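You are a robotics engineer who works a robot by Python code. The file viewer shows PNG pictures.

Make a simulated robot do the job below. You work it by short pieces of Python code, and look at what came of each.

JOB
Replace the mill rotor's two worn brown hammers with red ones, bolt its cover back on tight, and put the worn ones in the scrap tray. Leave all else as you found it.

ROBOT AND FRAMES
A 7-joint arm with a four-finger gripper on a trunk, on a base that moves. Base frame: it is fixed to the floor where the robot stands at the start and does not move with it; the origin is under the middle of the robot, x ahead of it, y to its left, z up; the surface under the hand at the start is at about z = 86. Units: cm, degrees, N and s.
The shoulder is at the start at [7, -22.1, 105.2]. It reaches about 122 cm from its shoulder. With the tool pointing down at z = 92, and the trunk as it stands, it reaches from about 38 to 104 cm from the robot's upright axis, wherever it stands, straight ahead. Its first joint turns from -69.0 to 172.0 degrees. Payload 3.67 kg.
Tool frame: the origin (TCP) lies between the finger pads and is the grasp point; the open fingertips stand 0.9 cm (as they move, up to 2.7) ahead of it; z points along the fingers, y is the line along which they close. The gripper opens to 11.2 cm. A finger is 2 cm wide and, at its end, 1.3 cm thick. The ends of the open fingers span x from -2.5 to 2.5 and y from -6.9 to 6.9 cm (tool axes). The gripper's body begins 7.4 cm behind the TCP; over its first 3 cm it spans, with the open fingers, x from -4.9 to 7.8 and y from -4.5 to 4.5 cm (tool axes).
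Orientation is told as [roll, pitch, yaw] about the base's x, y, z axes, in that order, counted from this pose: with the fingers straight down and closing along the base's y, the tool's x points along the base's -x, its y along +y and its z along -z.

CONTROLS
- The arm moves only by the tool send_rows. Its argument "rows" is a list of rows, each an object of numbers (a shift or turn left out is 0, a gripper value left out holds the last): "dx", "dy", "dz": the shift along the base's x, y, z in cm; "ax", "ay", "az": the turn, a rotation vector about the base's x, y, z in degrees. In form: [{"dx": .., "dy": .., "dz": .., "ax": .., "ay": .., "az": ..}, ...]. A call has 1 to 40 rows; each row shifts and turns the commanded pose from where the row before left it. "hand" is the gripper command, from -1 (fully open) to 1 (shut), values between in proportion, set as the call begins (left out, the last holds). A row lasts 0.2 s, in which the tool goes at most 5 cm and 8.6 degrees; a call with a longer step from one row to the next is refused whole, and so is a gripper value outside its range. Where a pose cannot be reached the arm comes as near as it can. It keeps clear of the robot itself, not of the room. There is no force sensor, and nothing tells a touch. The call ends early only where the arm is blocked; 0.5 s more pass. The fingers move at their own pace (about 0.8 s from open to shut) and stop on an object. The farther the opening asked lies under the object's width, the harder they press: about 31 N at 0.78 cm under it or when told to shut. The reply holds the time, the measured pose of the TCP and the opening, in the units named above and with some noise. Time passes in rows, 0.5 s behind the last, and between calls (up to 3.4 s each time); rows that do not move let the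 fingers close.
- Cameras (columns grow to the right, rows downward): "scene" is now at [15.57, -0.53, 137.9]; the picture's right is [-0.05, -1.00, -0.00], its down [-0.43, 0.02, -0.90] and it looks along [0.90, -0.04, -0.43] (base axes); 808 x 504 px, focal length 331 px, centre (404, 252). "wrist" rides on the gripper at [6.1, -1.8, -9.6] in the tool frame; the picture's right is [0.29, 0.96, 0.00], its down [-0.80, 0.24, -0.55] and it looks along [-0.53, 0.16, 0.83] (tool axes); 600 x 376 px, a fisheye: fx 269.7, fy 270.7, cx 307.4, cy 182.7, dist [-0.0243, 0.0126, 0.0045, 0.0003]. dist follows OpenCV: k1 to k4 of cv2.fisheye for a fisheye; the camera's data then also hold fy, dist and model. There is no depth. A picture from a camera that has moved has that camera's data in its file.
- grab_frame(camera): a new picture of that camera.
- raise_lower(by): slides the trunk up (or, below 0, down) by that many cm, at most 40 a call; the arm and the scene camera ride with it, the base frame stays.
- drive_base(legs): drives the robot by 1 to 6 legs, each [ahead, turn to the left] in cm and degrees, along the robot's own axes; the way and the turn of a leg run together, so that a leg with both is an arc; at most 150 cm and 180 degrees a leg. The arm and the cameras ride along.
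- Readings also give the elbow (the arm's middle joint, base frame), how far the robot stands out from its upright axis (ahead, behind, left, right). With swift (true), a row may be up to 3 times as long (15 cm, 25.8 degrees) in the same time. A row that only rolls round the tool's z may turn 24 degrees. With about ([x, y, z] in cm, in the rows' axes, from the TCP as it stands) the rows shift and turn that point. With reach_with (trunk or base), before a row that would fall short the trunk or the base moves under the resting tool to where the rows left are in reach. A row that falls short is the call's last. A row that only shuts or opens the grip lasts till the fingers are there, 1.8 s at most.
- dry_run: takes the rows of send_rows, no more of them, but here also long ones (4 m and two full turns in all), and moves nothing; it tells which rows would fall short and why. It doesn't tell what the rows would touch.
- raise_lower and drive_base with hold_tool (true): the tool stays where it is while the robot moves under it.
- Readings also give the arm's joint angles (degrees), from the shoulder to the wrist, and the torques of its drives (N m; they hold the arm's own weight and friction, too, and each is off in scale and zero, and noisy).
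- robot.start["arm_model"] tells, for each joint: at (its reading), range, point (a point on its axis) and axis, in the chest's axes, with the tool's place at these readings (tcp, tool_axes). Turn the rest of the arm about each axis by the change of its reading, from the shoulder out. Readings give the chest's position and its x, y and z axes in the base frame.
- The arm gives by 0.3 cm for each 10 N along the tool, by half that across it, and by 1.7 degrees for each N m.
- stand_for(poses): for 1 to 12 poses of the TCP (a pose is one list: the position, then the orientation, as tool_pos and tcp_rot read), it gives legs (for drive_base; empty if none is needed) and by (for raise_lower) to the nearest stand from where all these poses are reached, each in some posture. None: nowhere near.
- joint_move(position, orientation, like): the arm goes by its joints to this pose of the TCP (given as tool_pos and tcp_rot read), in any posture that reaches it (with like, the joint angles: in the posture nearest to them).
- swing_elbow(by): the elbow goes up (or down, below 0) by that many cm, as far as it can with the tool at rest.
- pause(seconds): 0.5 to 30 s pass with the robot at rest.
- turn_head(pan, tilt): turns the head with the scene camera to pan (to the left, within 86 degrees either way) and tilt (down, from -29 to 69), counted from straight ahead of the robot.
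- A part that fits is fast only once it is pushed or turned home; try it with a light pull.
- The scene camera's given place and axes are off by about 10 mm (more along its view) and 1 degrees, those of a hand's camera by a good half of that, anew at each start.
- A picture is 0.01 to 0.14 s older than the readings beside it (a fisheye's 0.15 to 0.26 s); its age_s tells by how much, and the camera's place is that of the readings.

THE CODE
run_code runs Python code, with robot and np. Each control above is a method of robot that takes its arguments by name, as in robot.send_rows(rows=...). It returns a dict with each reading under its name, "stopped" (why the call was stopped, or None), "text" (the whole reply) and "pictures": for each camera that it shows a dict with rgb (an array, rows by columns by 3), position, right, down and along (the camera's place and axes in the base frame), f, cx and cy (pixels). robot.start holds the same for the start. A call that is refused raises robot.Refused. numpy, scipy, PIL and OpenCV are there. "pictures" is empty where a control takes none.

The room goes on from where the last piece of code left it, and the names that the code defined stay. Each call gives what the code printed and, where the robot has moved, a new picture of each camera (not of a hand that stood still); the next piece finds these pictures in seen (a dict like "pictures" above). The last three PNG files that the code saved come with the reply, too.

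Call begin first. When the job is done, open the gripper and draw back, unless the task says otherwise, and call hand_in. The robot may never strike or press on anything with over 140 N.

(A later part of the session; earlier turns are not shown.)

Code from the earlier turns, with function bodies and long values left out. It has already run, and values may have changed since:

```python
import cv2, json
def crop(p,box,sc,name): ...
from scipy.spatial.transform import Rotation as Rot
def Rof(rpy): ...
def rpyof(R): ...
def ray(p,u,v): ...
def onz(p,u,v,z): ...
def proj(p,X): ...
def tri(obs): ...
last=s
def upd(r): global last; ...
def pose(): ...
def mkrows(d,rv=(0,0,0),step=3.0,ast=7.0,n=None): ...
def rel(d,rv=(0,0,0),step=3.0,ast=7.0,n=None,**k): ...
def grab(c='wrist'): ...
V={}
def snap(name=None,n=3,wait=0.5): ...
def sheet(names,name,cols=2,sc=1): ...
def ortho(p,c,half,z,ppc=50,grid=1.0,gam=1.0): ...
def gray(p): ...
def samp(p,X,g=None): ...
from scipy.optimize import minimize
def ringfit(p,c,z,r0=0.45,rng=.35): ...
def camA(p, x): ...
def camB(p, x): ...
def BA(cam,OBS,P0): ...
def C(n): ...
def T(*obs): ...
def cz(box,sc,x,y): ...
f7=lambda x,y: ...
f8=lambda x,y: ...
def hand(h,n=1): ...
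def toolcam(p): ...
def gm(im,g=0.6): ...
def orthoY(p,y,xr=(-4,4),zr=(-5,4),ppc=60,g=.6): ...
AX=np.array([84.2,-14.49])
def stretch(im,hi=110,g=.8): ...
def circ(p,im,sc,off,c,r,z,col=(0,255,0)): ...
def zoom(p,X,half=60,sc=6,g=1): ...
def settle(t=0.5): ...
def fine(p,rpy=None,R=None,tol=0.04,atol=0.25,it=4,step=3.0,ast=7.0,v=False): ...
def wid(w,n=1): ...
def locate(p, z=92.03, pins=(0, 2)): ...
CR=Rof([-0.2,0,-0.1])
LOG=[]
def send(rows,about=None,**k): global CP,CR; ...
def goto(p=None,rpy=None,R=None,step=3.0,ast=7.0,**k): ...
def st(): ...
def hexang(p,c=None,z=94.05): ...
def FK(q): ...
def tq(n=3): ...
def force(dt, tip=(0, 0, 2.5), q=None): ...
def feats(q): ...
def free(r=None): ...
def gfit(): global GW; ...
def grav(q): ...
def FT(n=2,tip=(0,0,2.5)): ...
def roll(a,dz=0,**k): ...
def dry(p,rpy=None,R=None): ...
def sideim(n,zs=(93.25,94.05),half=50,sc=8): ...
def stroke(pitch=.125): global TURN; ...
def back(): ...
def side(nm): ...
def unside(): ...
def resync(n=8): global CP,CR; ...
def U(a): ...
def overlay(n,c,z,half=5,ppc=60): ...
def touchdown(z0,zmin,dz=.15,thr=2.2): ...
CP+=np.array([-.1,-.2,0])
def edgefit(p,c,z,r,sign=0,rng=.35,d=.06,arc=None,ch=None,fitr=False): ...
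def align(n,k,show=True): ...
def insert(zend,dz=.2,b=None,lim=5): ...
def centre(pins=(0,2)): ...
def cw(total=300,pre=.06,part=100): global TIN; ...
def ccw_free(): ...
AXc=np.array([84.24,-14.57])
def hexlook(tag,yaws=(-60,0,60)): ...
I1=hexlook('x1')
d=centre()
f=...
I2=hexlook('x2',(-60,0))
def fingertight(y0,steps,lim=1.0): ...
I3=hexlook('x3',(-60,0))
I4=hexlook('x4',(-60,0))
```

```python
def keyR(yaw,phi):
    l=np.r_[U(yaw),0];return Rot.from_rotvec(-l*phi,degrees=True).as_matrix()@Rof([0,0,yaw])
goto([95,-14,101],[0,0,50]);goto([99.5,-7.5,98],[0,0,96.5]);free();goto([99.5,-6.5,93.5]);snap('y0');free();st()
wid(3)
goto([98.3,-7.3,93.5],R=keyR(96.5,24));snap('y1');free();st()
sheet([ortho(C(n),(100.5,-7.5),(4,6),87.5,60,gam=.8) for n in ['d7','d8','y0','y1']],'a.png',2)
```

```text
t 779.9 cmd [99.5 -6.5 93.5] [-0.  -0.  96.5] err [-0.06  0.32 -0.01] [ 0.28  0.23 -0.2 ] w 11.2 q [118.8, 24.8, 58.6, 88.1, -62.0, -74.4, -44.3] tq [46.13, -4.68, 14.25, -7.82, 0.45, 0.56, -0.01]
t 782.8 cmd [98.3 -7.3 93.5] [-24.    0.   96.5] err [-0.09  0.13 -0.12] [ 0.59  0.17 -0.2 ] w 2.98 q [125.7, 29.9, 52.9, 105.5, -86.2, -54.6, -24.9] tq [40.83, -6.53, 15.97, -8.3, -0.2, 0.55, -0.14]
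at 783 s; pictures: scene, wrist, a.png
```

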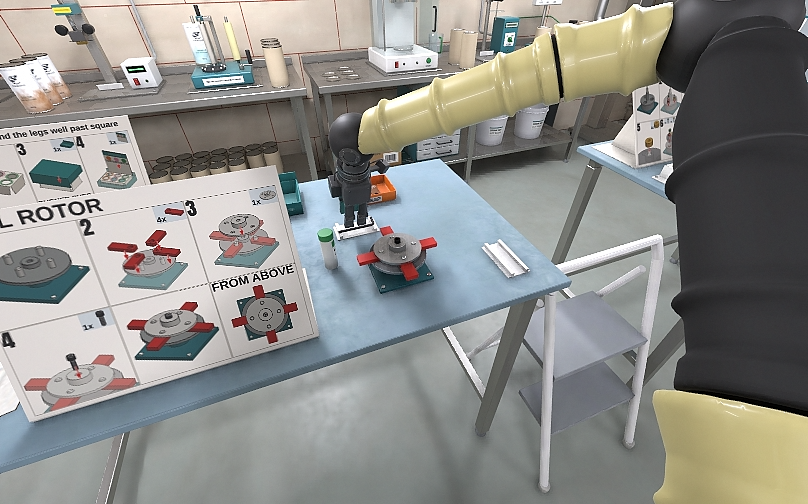

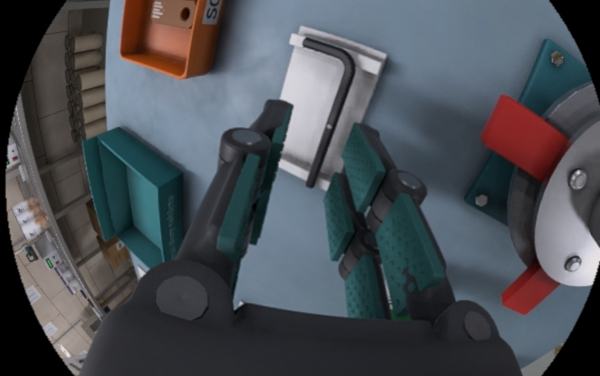

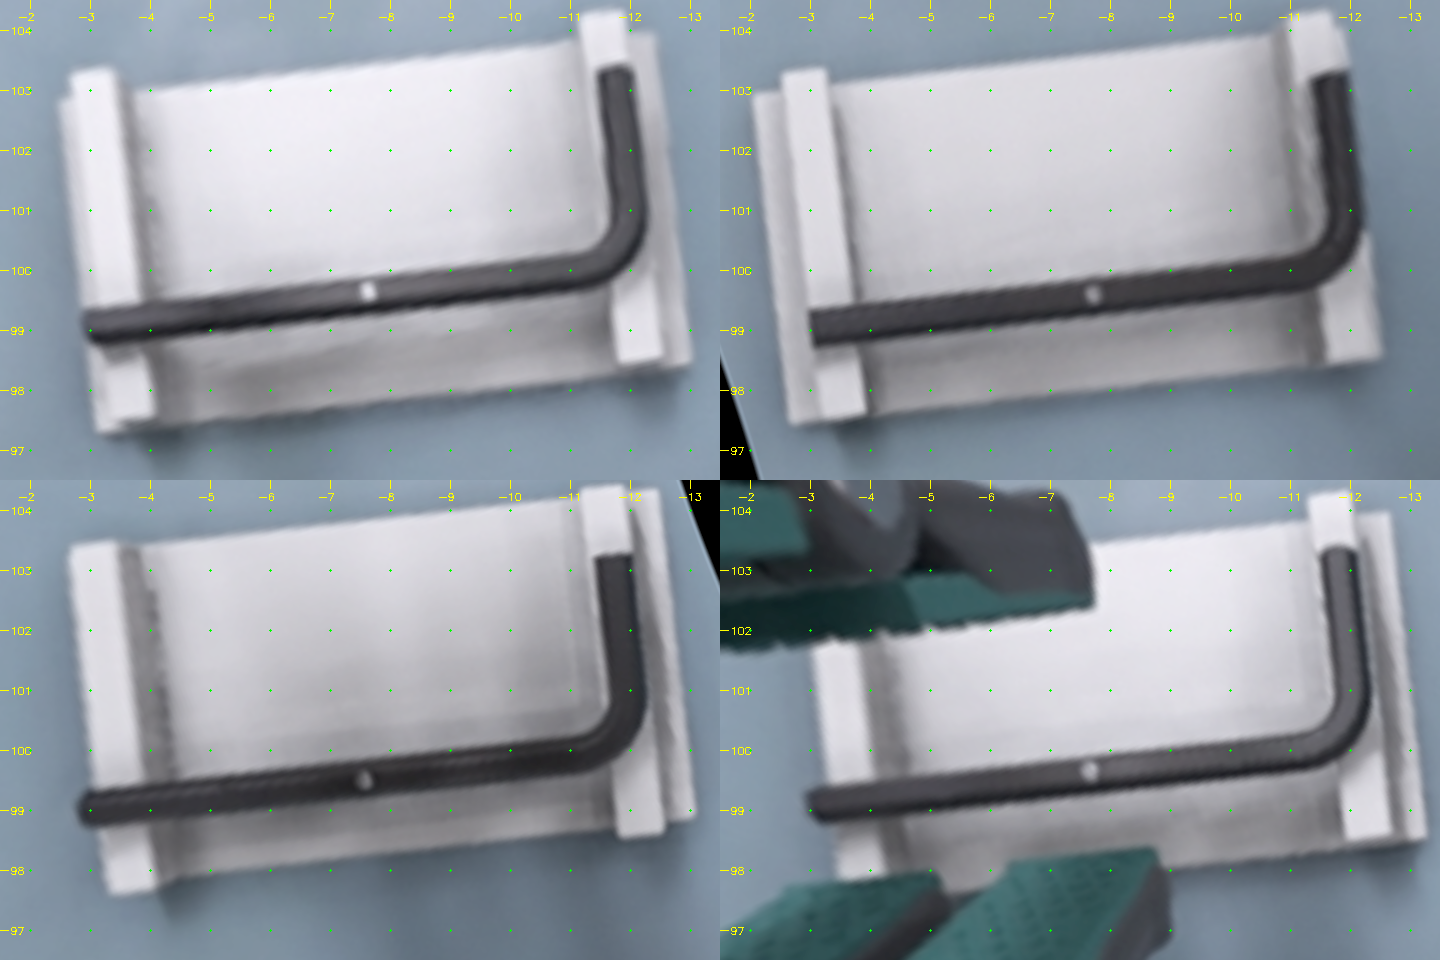

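```python
CP+=np.array([-.07,.15,-.05])
LL,LS,KR=9.1,3.28,.32
def keyaxis(K,l,s_):
    pts=[];tan=[];b=1.0
    for t in np.linspace(LS-.1,b,14): pts.append(K+s_*t);tan.append(s_)
    for a in np.linspace(0,np.pi/2,8)[1:-1]: pts.append(K+b*(l+s_)-b*(l*np.cos(a)+s_*np.sin(a)));tan.append(s_*np.cos(a)-l*np.sin(a))
    for t in np.linspace(b,LL-.1,34): pts.append(K+l*t);tan.append(l)
    return np.array(pts),np.array(tan)
def keyedges(p,K,l,s_,lmax=LL):
    P_,T_=keyaxis(K,l,s_);m=(P_-K)@l<=lmax;P_,T_=P_[m],T_[m]
    v=P_-p['position'];n=np.cross(T_,v);n/=np.linalg.norm(n,axis=1)[:,None]
    E=np.r_[P_+KR*n,P_-KR*n];N=np.r_[n,-n]
    for tip,d in[(K+LS*s_,s_)]+([(K+LL*l,l)] if lmax>=LL else []):
        v=tip-p['position'];v/=np.linalg.norm(v);n1=np.cross(d,v);n1/=np.linalg.norm(n1);n2=np.cross(n1,d)*np.sign(d@v)*-1
        n2=np.cross(d,n1);n2*=np.sign((n2-(n2@v)*v)@(d-(d@v)*v)+1e-9)
        for a in np.radians(np.linspace(-50,50,8)):
            E=np.r_[E,[tip+.3*(n2*np.cos(a)+n1*np.sin(a))]];dd=d-(d@v)*v;N=np.r_[N,[dd/np.linalg.norm(dd)]]
    return E,N
def keyscore(p,K,l,s_,lmax=LL,d=.07):
    E,N=keyedges(p,K,l,s_,lmax);g=p.setdefault('_g',np.log(gray(p)+10))
    return np.clip(samp(p,E+d*N,g)-samp(p,E-d*N,g),-.1,1.2).mean()
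def keydraw(p,K,l,s_,lmax=LL,c=None,half=90,sc=4):
    im,off=zoom(p,K+2*l+s_ if c is None else c,half,sc,.7);E,N=keyedges(p,K,l,s_,lmax)
    for q in((proj(p,E)-off+.5)*sc-.5): cv2.circle(im,tuple(np.round(q).astype(int)),1,(0,255,0),-1)
    return im
def fitrest(n,z=87.48):
    p=C(n);f=lambda x,d:-keyscore(p,np.array([x[0],x[1],z]),np.r_[U(x[2]),0],np.r_[U(x[2]-90),0],d=d)
    x=np.array([100.07,-12.07,96.5])
    for d in(.2,.07): x=minimize(f,x,args=(d,),method='Nelder-Mead',options=dict(initial_simplex=x+np.r_[np.zeros((1,3)),np.diag([.1,.1,1])])).x
    return x
for n in['d7','d8','y0','y1']: print(n,fitrest(n))
KK=np.array([100.07,-12.07,87.48]);l0=np.r_[U(96.5),0];s0=np.r_[U(6.5),0]
RK=keyR(96.5,24);G=KK+4.8*l0;PK=G-2.25*RK[:,2];print(PK)
wid(1.5);goto(PK-2.2*RK[:,2],R=RK,step=1);snap('y2');free();st()
x=fitrest('y2');p=C('y2');Kt=p['R'].T@(np.r_[x[:2],87.48]+4.8*np.r_[U(x[2]),0]-p['P']);print(x,'grip pt in tool',Kt)
sheet([keydraw(C(n),np.r_[fitrest(n)[:2],87.48],l0,s0) for n in['y1','y2']],'a.png')
```

```text
d7 [100.06 -12.1   96.32]
d8 [100.02 -12.05  96.31]
y0 [100.   -12.07  96.27]
y1 [100.06 -12.15  96.18]
[98.62 -7.4  89.54]
t 784.8 cmd [97.73 -7.51 91.55] [-24.    0.   96.5] err [-0.02 -0.18  0.  ] [ 0.59  0.17 -0.2 ] w 1.48 q [124.9, 30.4, 52.1, 106.7, -88.2, -53.6, -23.3] tq [41.22, -6.54, 16.29, -7.53, -0.19, 0.53, -0.08]
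[100.03 -12.25  95.97] grip pt in tool [ 0.03 -0.03  4.46]
at 785 s; pictures: scene, wrist, a.png
```

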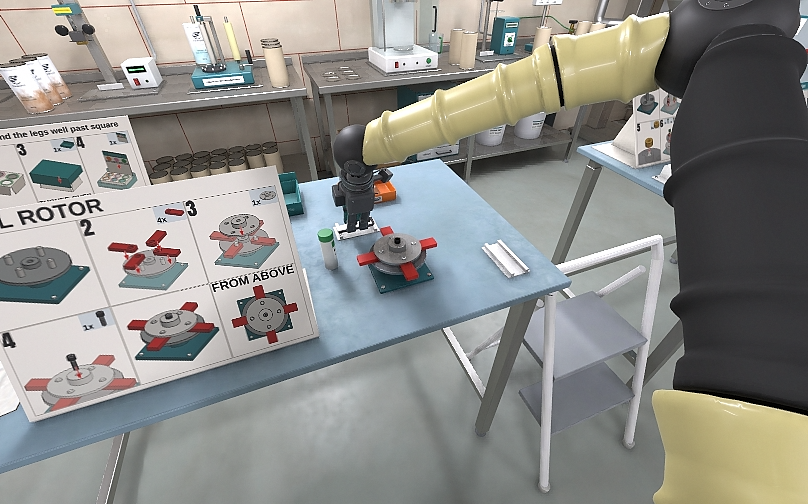

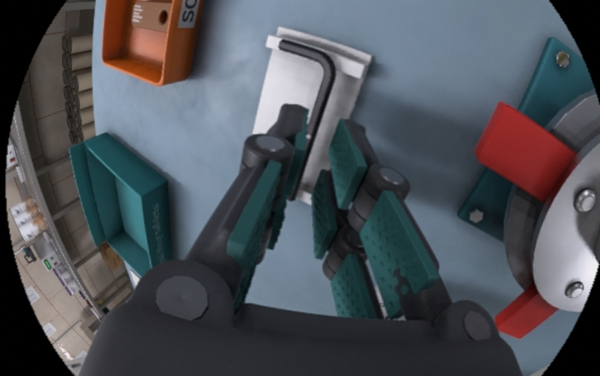

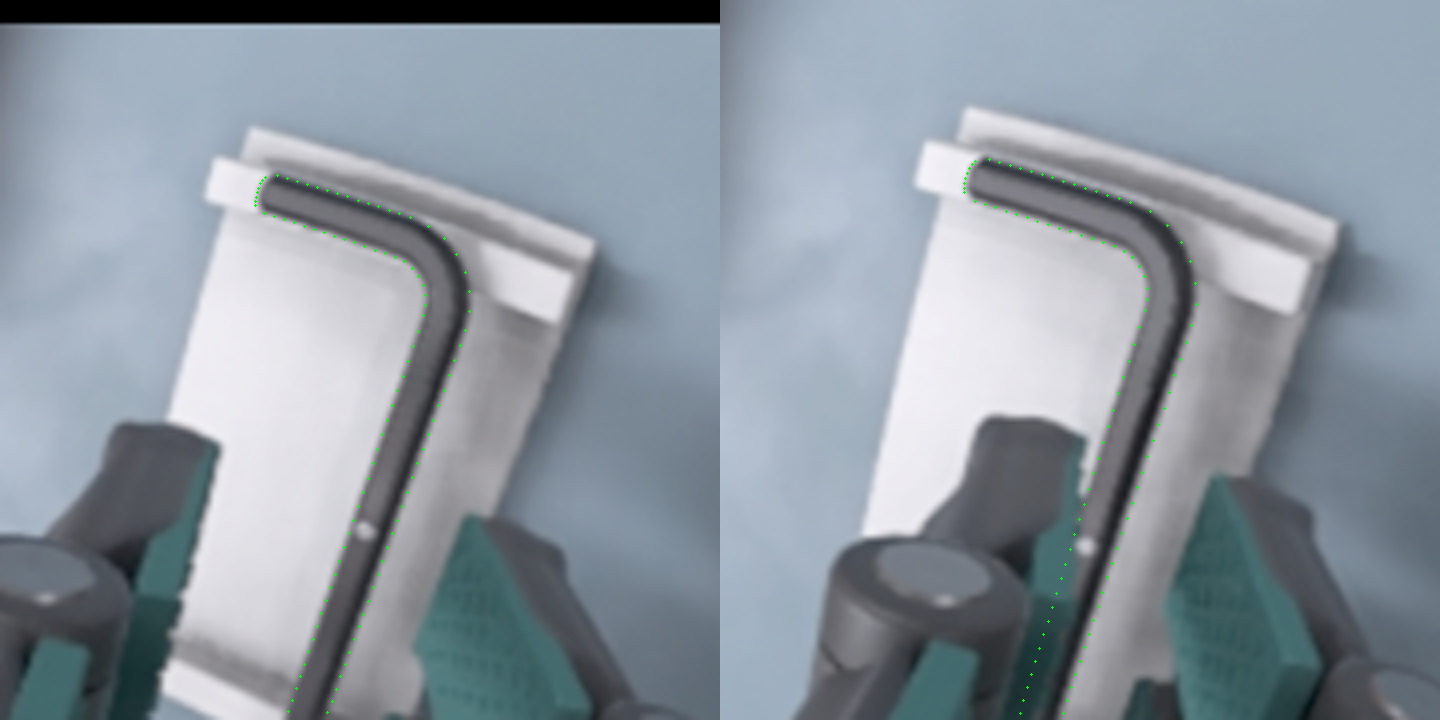

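```python
free(settle());gfit()
rel(RK[:,2]*1.5,step=.6);b=FT(3);print(b)
for i in range(6):
    rel(RK[:,2]*.15);f=FT(2)-b;print(CP,f)
    if f[2]<-1.8: rel(-RK[:,2]*.12);break
snap('y3');PKa=CP.copy()
wid(.5);print(last['grip_width'],FT(2)-b);hand(1);print(last['grip_width'],FT(2)-b);snap('y4')
sheet([gm(V[n]['rgb'][10:250,190:440],.7) for n in ['y3','y4']],'a.png',2,3)
```

```text
gfit 151 [0.49 0.57 0.45 0.43 0.07 0.08 0.06]
[ 0.3   0.01  0.1  -0.06]
[98.4  -7.43 90.04] [-0.08  0.25  0.08  0.09]
[98.46 -7.42 89.9 ] [-0.04 -0.04  0.57  0.02]
[98.52 -7.42 89.76] [-0.52 -0.14  0.72  0.04]
[98.58 -7.41 89.63] [-0.09 -0.06  0.09 -0.  ]
[98.64 -7.4  89.49] [-0.   -0.06 -0.66 -0.  ]
[98.7  -7.4  89.35] [ 1.04  0.58 -2.49  0.09]
0.67 [-0.16  0.36 -1.05  0.01]
0.67 [-0.36  0.21 -0.17  0.  ]
at 802 s; pictures: scene, wrist, a.png
```

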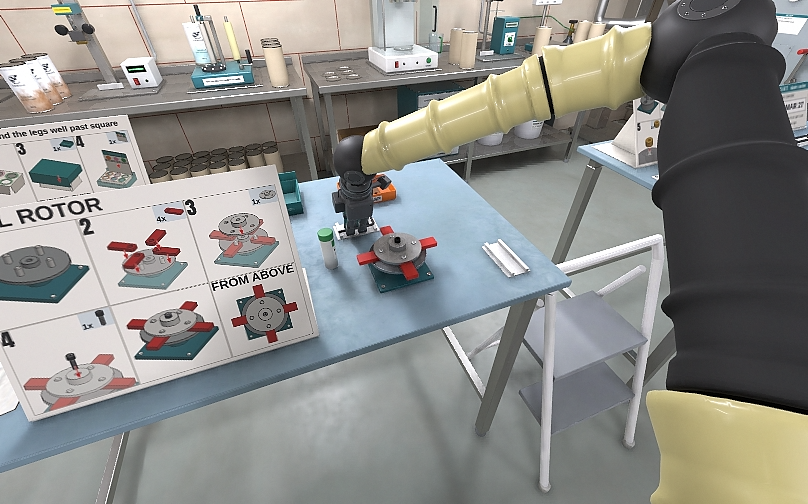

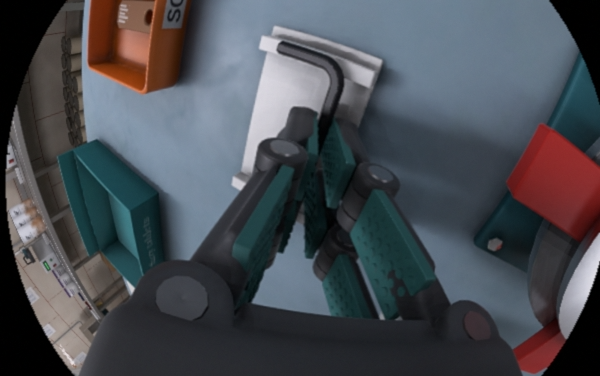

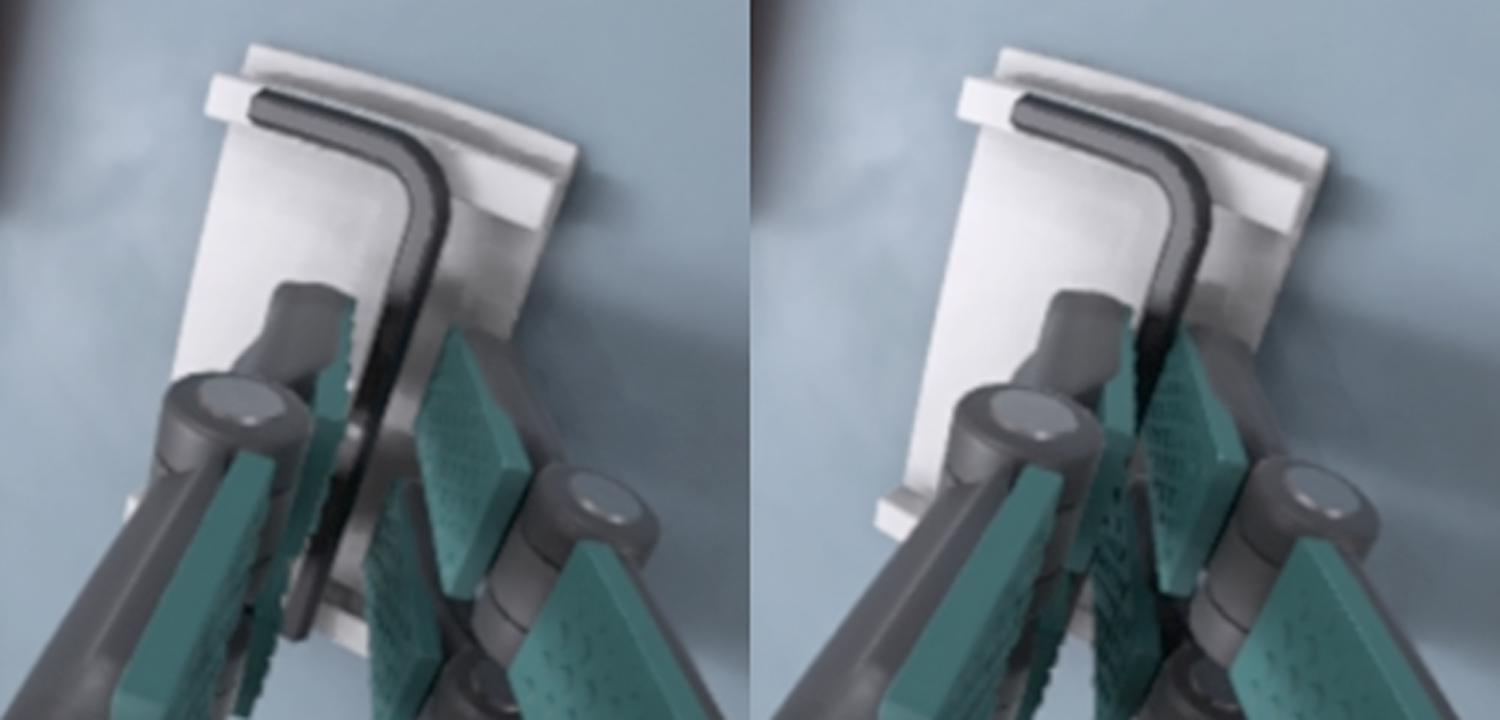

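```python
rel([0,0,.6],step=.3);print(last['grip_width'],FT(2)-b);snap('y5')
rel([0,0,3],step=1);snap('y6');print(last['grip_width'])
def keyT(x):
    Rk=Rot.from_rotvec([0,x[3],0],degrees=True).as_matrix()
    l=Rk@np.array([-1.,0,0]);s_=Rk@np.array([0,-np.sin(np.radians(x[2])),np.cos(np.radians(x[2]))])
    return np.array([x[0],x[4] if len(x)>4 else 0,x[1]]),l,s_
def fithand(ns,x0=(4.8,2.2,63,0,0),lmax=2.2):
    ps=[toolcam(V[n]) for n in ns]
    f=lambda x,d:-np.mean([keyscore(p,*keyT(x),lmax=lmax,d=d) for p in ps])+.02*((x[1]-2.2)/.5)**2+.01*(x[3]/3)**2+.01*(x[4]/.1)**2
    x=np.array(x0,float)
    for d in(.25,.12,.07): 
        o=minimize(f,x,args=(d,),method='Nelder-Mead',options=dict(initial_simplex=x+np.r_[np.zeros((1,5)),np.diag([.1,.1,4,1,.05])]));x=o.x
    print(ns,x,o.fun);return x
ims=[]
for n in['y4','y5','y6']:
    x=fithand([n]);ims.append(keydraw(toolcam(V[n]),*keyT(x),lmax=2.2,half=60,sc=4))
sheet(ims,'a.png',3)
```

```text
0.67 [ 0.08 -0.15 -0.72  0.  ]
0.67
['y4'] [ 5.36  2.08 60.44 -1.32  0.08] -0.5099197972868528
['y5'] [ 4.91  1.99 63.04 -0.21  0.09] -0.9344474137413877
['y6'] [ 4.91  2.01 63.51 -0.18  0.1 ] -1.026374557760409
at 805 s; pictures: scene, wrist, a.png
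```

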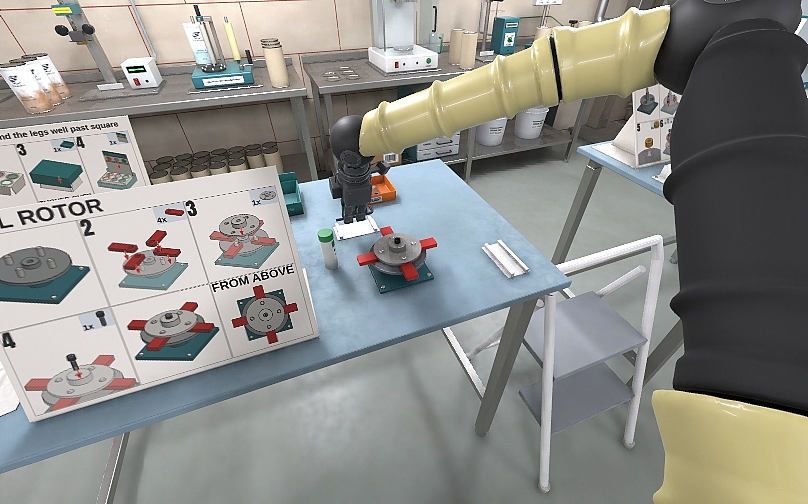

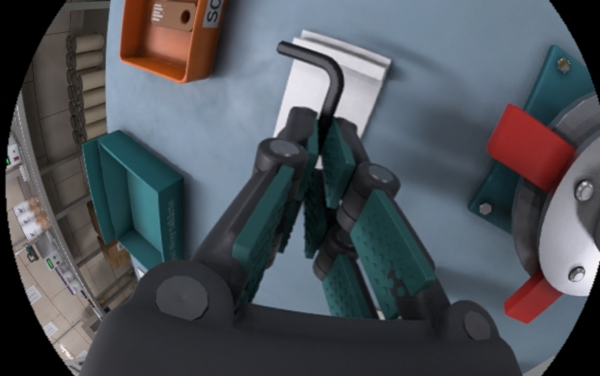

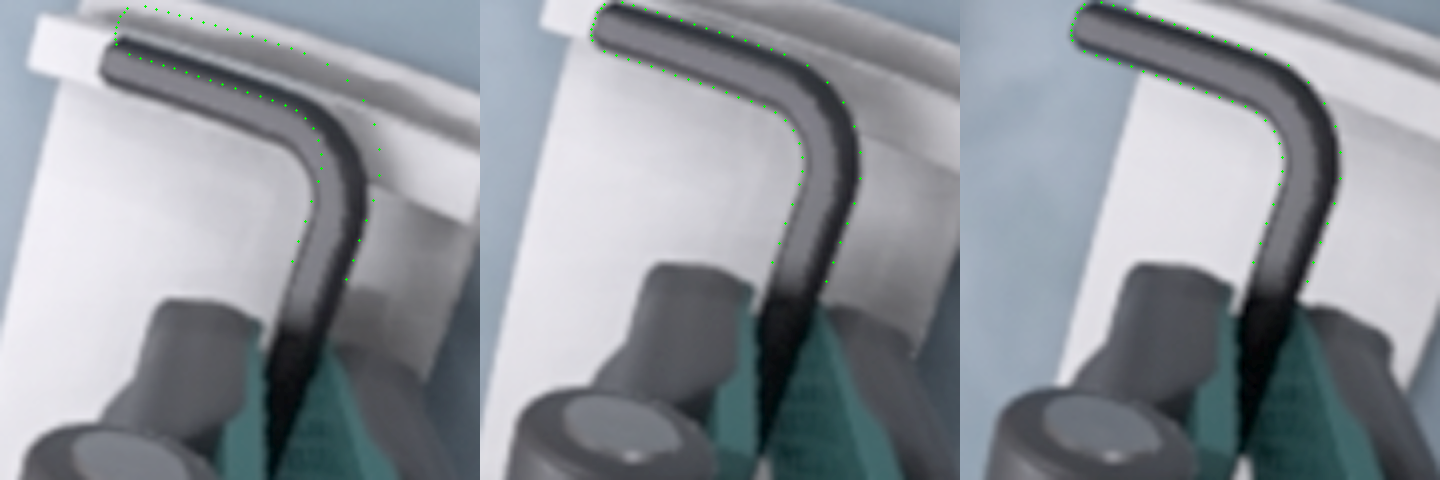

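```python
print(fithand(['y3'],x0=(4.8,2.15,66,0,-.1)))
p=C('y3');print('expected',p['R'].T@(KK-p['P']),np.degrees(np.arccos((p['R'].T@s0)[2])))
XK=fithand(['y5','y6'])
def keypose(x,az,tip):
    K,l,s_=keyT(x);A=np.stack([l,s_,np.cross(l,s_)],1);lw=np.r_[U(az),0];sw=np.array([0,0,-1.]);Bm=np.stack([lw,sw,np.cross(lw,sw)],1)
    R=Bm@A.T;return np.array(tip)-R@(K+LS*s_),R
goto([97,-12,102],step=2)
for az in(134,194):
    P_,R_=keypose(XK,az,[*AX,99]);print(az,P_,rpyof(R_),dry(P_,R=R_))
```

```text
['y3'] [ 4.94  2.24 66.11 -0.24 -0.07] -0.9773910493185379
[ 4.94  2.24 66.11 -0.24 -0.07]
expected [ 4.85 -0.14  2.16] 66.19805958916542
['y5', 'y6'] [ 4.92  1.98 63.26 -0.22  0.09] -0.9801731670300926
134 [ 82.07  -9.7  103.08] [ 63.26   0.1  134.2 ] every row is in reach
194 [ 78.99 -13.94 103.08] [  63.26    0.1  -165.8 ] every row is in reach
at 807 s; pictures: scene, wrist
```

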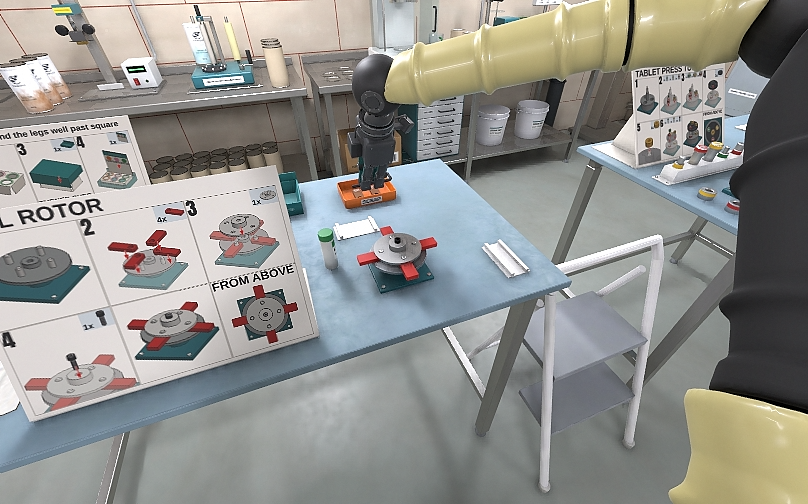

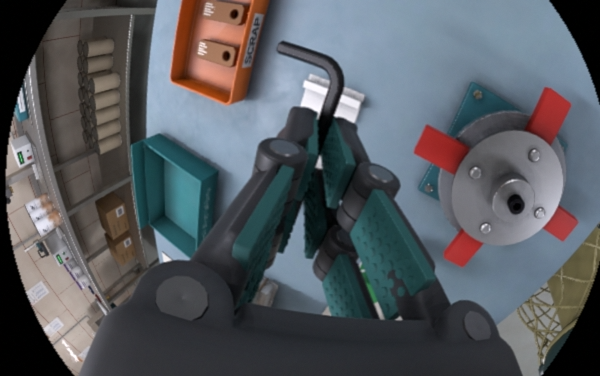

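```python
P_,R_=keypose(XK,14,[*AX,100]);print(P_,rpyof(R_),R_[:,2])
goto([92,-16,106],[0,0,60]);st();goto([90,-16,106],[0,0,14]);st()
print(dry(P_,R=R_))
goto(P_,R=R_,ast=5);st();free();snap('z0');free();print(last['elbow'],last['grip_width'])
print(fithand(['z0'],x0=XK))
```

```text
[ 89.41 -15.04 104.08] [63.26  0.1  14.2 ] [-0.22  0.87 -0.45]
t 808.4 cmd [ 92. -16. 106.] [-0. -0. 60.] err [-0.17  0.04  0.07] [ 0.21 -0.24 -0.5 ] w 0.67 q [134.8, 34.9, 53.6, 98.2, -55.5, -79.5, -11.4] tq [37.7, -11.52, 15.39, -9.42, 0.2, 0.32, -0.14]
t 810.1 cmd [ 90. -16. 106.] [-0.  0. 14.] err [-0.07  0.23 -0.11] [ 0.19 -0.36 -0.4 ] w 0.67 q [141.1, 32.3, 45.4, 101.3, -50.4, -73.9, 32.7] tq [36.34, -10.53, 13.97, -10.1, 0.29, 0.31, -0.04]
every row is in reach
t 813.2 cmd [ 89.41 -15.04 104.08] [63.26  0.1  14.2 ] err [ 0.01 -0.22 -0.11] [-0.11 -0.23 -0.6 ] w 0.67 q [116.6, 54.1, 63.6, 98.7, -12.5, -63.6, 6.5] tq [37.33, -12.8, 19.42, -4.06, 1.61, 0.56, 0.13]
[55.14, -62.48, 118.5] 0.67
['z0'] [ 4.92  2.03 61.85  0.44  0.1 ] -1.1349631022830153
[ 4.92  2.03 61.85  0.44  0.1 ]
at 814 s; pictures: scene, wrist
```

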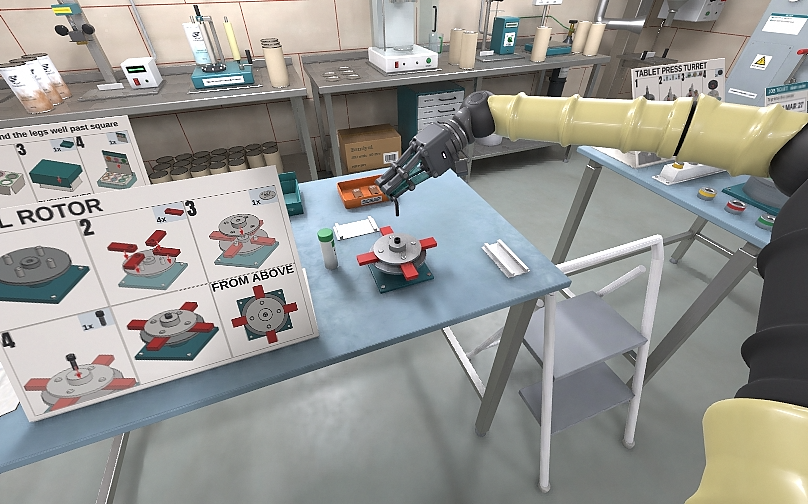

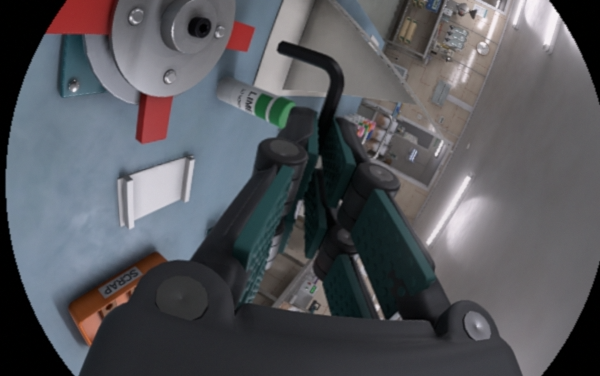

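```python
XK=fithand(['y5','y6','z0'],x0=XK)
def tipT(): K,l,s_=keyT(XK);return K+LS*s_
def keygo(tip,az,**k):
    P_,R_=keypose(XK,az,tip);cur=CP+CR@tipT()
    return rel(np.array(tip)-cur,Rot.from_matrix(R_@CR.T).as_rotvec(degrees=True),about=tipT(),**k)
CR=Rot.from_rotvec([0,0,-.4],degrees=True).as_matrix()@CR
for az in(14,0,-15,-30,-45,-30,-15,0,14):
    keygo([*AX,96.5],az,step=1.5,ast=5);free();free(settle());free(settle())
    if az in(14,-45): st();print(last['elbow'])
gfit()
keygo([*AX,95.1],14,step=1);snap('z1');free();st()
p=C('z1');Kt,lt,s_t=keyT(XK)
im=keydraw(p,p['P']+p['R']@Kt,p['R']@lt,p['R']@s_t,2.2,c=[*AX,95],half=55,sc=7)
im2,off=zoom(p,[*AX,95],55,7,.6);circ(p,im2,7,off,AX,.65,94.15);circ(p,im2,7,off,AX,1.8,93.35,(255,0,0))
sheet([im,im2],'a.png')
```

```text
['y5', 'y6', 'z0'] [ 4.92  1.99 63.27 -0.31  0.09] -1.0265238244520496
t 815.6 cmd [ 89.42 -15.04 100.58] [63.27  0.14 14.28] err [-0.09 -0.01 -0.05] [-0.04  0.26 -0.08] w 0.67 q [113.9, 54.2, 63.5, 99.0, -13.0, -62.9, 4.6] tq [37.97, -12.04, 19.13, -3.85, 1.48, 0.43, 0.0]
[55.88, -62.08, 116.95]
t 824.4 cmd [ 86.42 -19.25 100.58] [ 63.27   0.14 -44.72] err [-0.22 -0.06 -0.1 ] [0.13 0.09 0.12] w 0.67 q [155.1, 52.2, 17.3, 130.0, -32.4, 4.4, 54.7] tq [25.35, -24.15, 14.32, -5.97, 0.12, 1.63, -0.02]
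[41.78, -62.6, 133.58]
t 832.4 cmd [ 89.42 -15.04 100.58] [63.27  0.14 14.28] err [-0.26 -0.04  0.01] [0.11 0.09 0.02] w 0.67 q [112.0, 54.8, 65.8, 99.2, -14.6, -62.8, 5.5] tq [37.33, -11.01, 19.5, -2.66, 1.5, 0.52, -0.07]
[55.88, -62.37, 116.02]
gfit 180 [0.47 0.55 0.45 0.42 0.07 0.08 0.06]
t 834.2 cmd [ 89.42 -15.04  99.18] [63.27  0.14 14.28] err [-0.36 -0.13 -0.11] [0.11 0.09 0.02] w 0.67 q [111.2, 54.8, 65.4, 99.4, -14.7, -62.2, 4.5] tq [37.4, -11.01, 19.87, -2.78, 1.61, 0.48, 0.01]
at 834 s; pictures: scene, wrist, a.png
```

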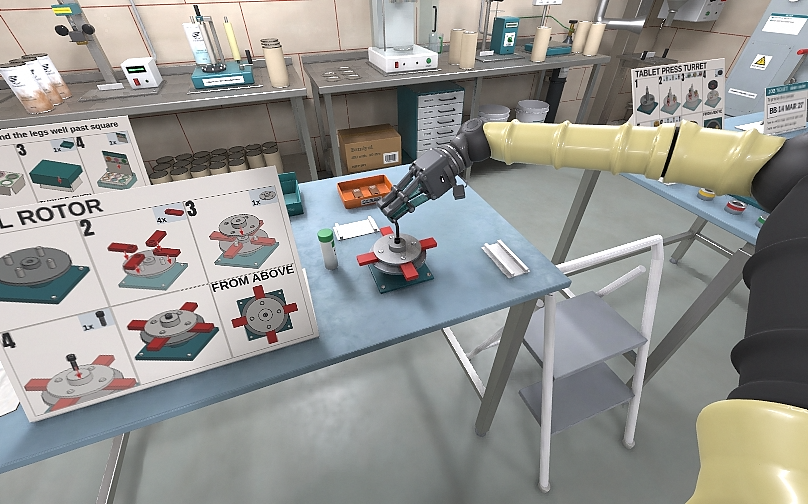

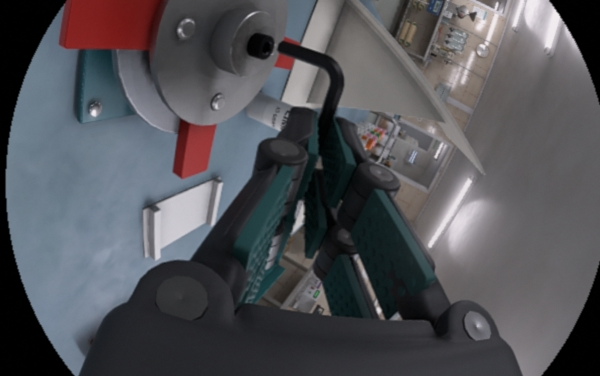

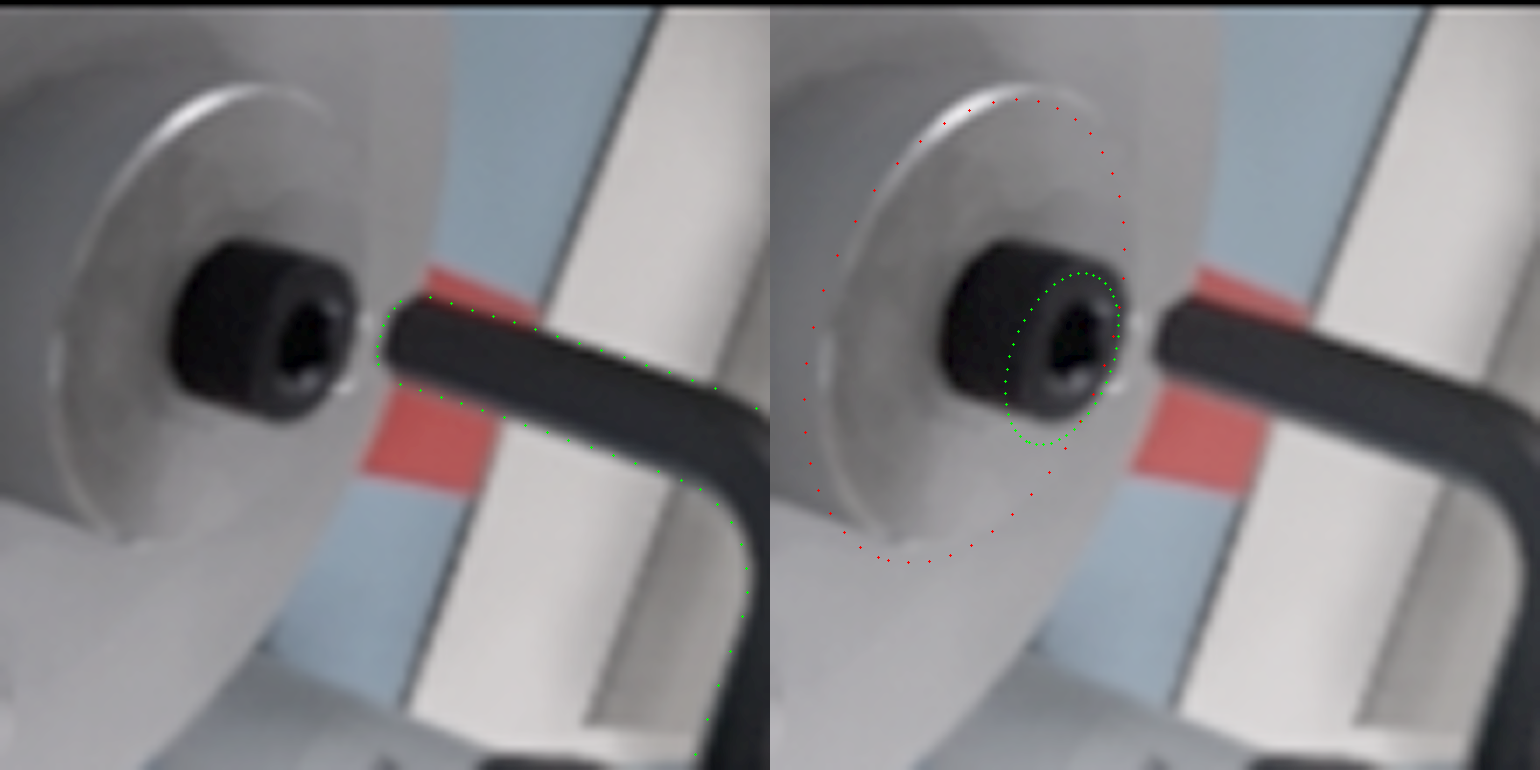

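```python
def boltsil(p,c,z1=94.15,h=.8,r=.65,upper=True):
    v=np.r_[c,z1]-p['position'];a0=np.arctan2(v[1],v[0]);E=[];N=[]
    vv=v/np.linalg.norm(v)
    def pn(n): n=n-(n@vv)*vv;return n/np.linalg.norm(n)
    for sg in(1,-1):
        n=np.array([np.cos(a0+sg*np.pi/2),np.sin(a0+sg*np.pi/2),0])
        for z in np.linspace(z1-h,z1,10): E.append(np.r_[c,z]+r*n);N.append(n)
    for a in np.radians(np.linspace(-75,75,16)):
        for z,o in([(z1-h,np.pi)]+([(z1,0)] if upper else [])):
            n=np.array([np.cos(a0+a+o),np.sin(a0+a+o),0]);t=np.cross([0,0,1],n);m=np.cross(t,vv);m*=np.sign(m@pn(n));E.append(np.r_[c,z]+r*n);N.append(m/np.linalg.norm(m))
    return np.array(E),np.array(N)
def fitbolt(n,upper=True):
    p=C(n);g=np.log(gray(p)+10)
    def f(x,d):
        E,N=boltsil(p,x,upper=upper);return -np.clip(samp(p,E+d*N,g)-samp(p,E-d*N,g),-.1,1.2).mean()
    x=AX.copy()
    for d in(.3,.15,.06): x=minimize(f,x,args=(d,),method='Nelder-Mead',options=dict(initial_simplex=x+np.r_[np.zeros((1,2)),np.eye(2)*.1],xatol=1e-3)).x
    tip=p['P']+p['R']@tipT()
    im,off=zoom(p,[*x,94.5],45,8,.55);E,N=boltsil(p,x,upper=upper)
    for q in((proj(p,E)-off+.5)*8-.5): cv2.circle(im,tuple(np.round(q).astype(int)),1,(0,255,0),-1)
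    circ(p,im,8,off,tip[:2],.32,tip[2],(255,255,0))
    print(n,'bolt',x,'tip',tip,'bolt-tip',x-tip[:2],'cmd tip',CP+CR@tipT())
    return x-tip[:2],im
e,im=fitbolt('z1');e0,_=fitbolt('z0')
rel([e[0],e[1],-.45]);snap('z2');e,im2=fitbolt('z2',False)
sheet([im,im2],'a.png')
```

```text
z1 bolt [ 84.04 -14.38] tip [ 83.84 -14.61  95.  ] bolt-tip [0.21 0.23] cmd tip [ 84.2  -14.49  95.1 ]
z0 bolt [ 84.25 -14.46] tip [ 84.23 -14.67  99.88] bolt-tip [0.03 0.21] cmd tip [ 84.2  -14.49  95.1 ]
z2 bolt [ 84.22 -14.34] tip [ 84.33 -14.48  94.62] bolt-tip [-0.12  0.14] cmd tip [ 84.41 -14.26  94.65]
at 835 s; pictures: scene, wrist, a.png
```

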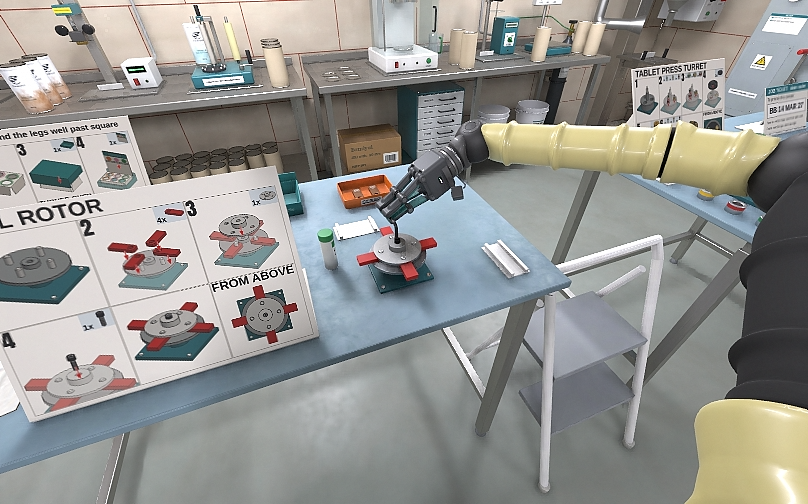

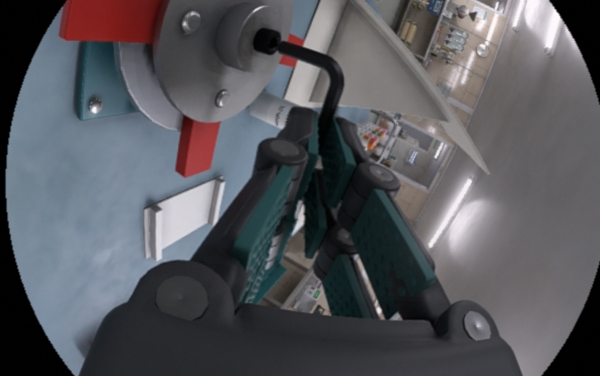

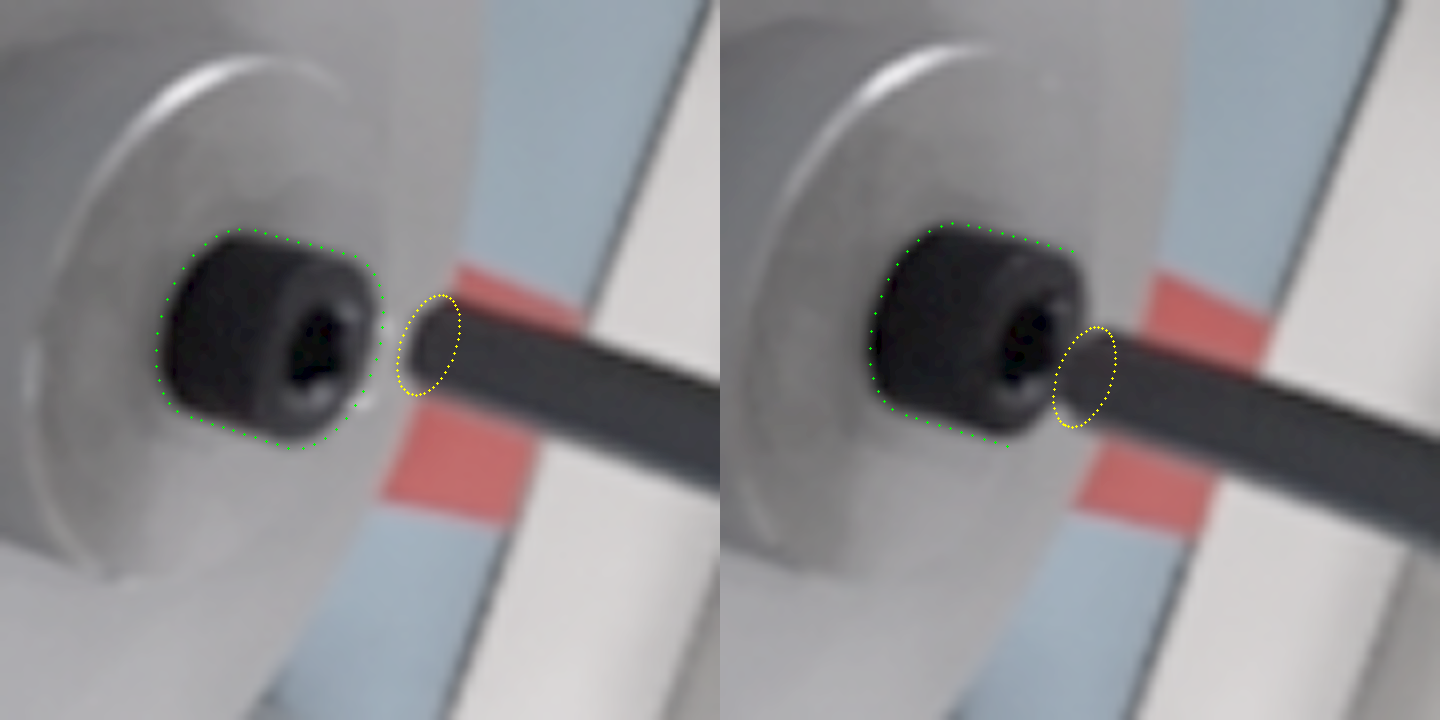

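```python
def FK_(n=2): return FT(n,tip=tipT())
rel([-.10,-.01,-.15]);snap('z3');e,im=fitbolt('z3',False);b=FK_(4);print(b)
for i in range(9):
    rel([0,0,-.1]);f=FK_(3)-b;print((CP+CR@tipT()),f)
    if f[2]<-2.2: break
snap('z4');e,im2=fitbolt('z4',False)
sheet([im,im2],'a.png')
```

```text
z3 bolt [ 84.17 -14.13] tip [ 84.12 -14.31  94.51] bolt-tip [0.05 0.18] cmd tip [ 84.31 -14.27  94.5 ]
[-0.1  -0.12  0.22  0.05]
[ 84.31 -14.27  94.4 ] [-0.18  0.44 -0.27 -0.01]
[ 84.31 -14.27  94.3 ] [ 0.09 -0.21 -0.06 -0.08]
[ 84.31 -14.27  94.2 ] [-0.95  0.16 -2.38  0.05]
z4 bolt [ 84.22 -14.02] tip [ 84.22 -14.22  94.3 ] bolt-tip [0.01 0.2 ] cmd tip [ 84.31 -14.27  94.2 ]
at 843 s; pictures: scene, wrist, a.png
```

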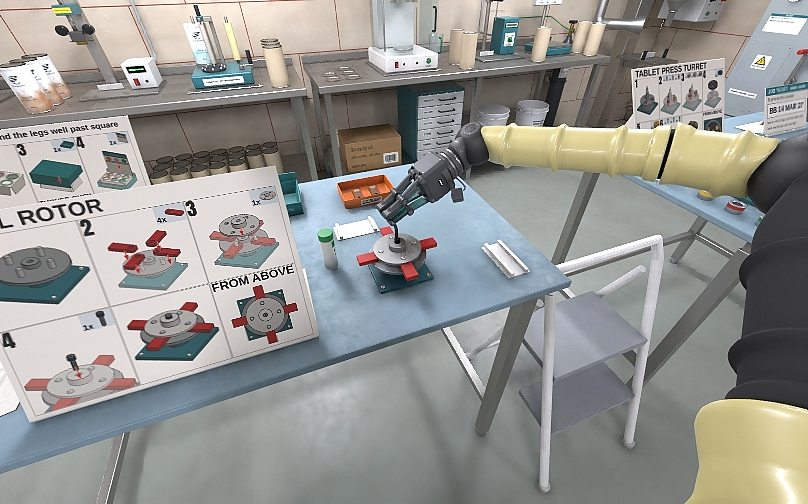

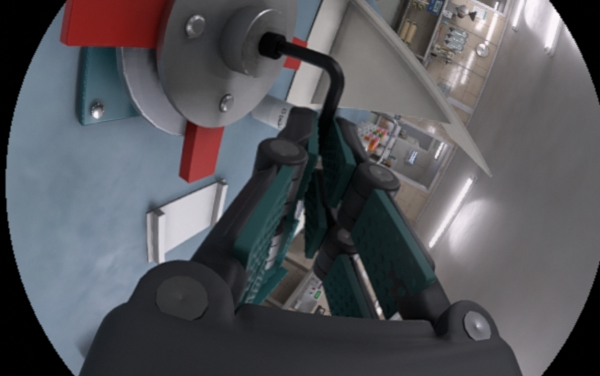

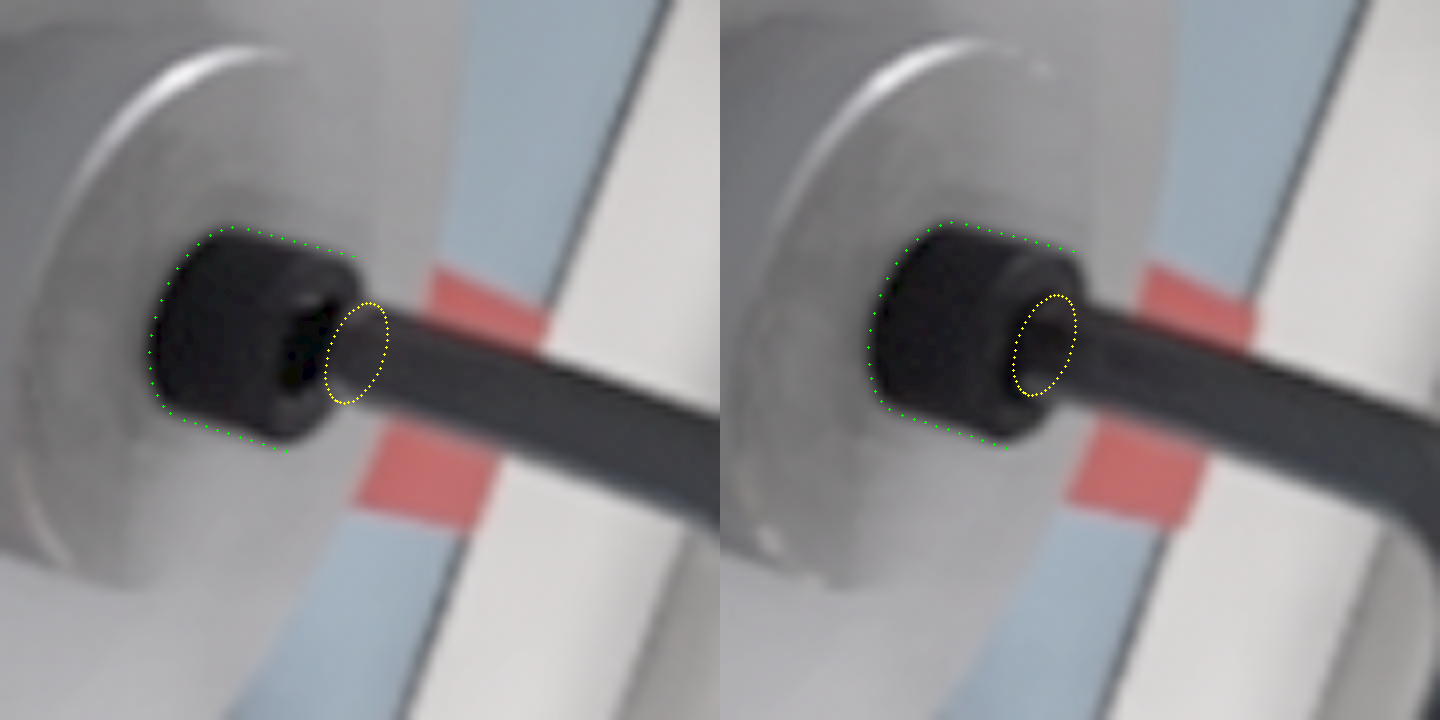

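```python
d=-.12*U(104)+.04*U(14)
rel([0,0,.12]);rel([*d,0])
def feel(n=8,thr=2.5,dz=.08):
    for i in range(n):
        rel([0,0,-dz]);f=FK_(3)-b;print((CP+CR@tipT()),f)
        if f[2]<-thr: break
    return f
f=feel()
snap('z5');e,im3=fitbolt('z5',False)
sheet([im2,im3],'a.png')
```

```text
[ 84.37 -14.37  94.24] [ 0.12  0.6  -0.48 -0.06]
[ 84.37 -14.37  94.16] [ 0.17  0.27 -2.22  0.08]
[ 84.37 -14.37  94.08] [ 0.38  0.64 -3.83  0.12]
z5 bolt [ 84.19 -14.24] tip [ 84.35 -14.46  94.26] bolt-tip [-0.15  0.22] cmd tip [ 84.37 -14.37  94.08]
at 848 s; pictures: scene, wrist, a.png
```

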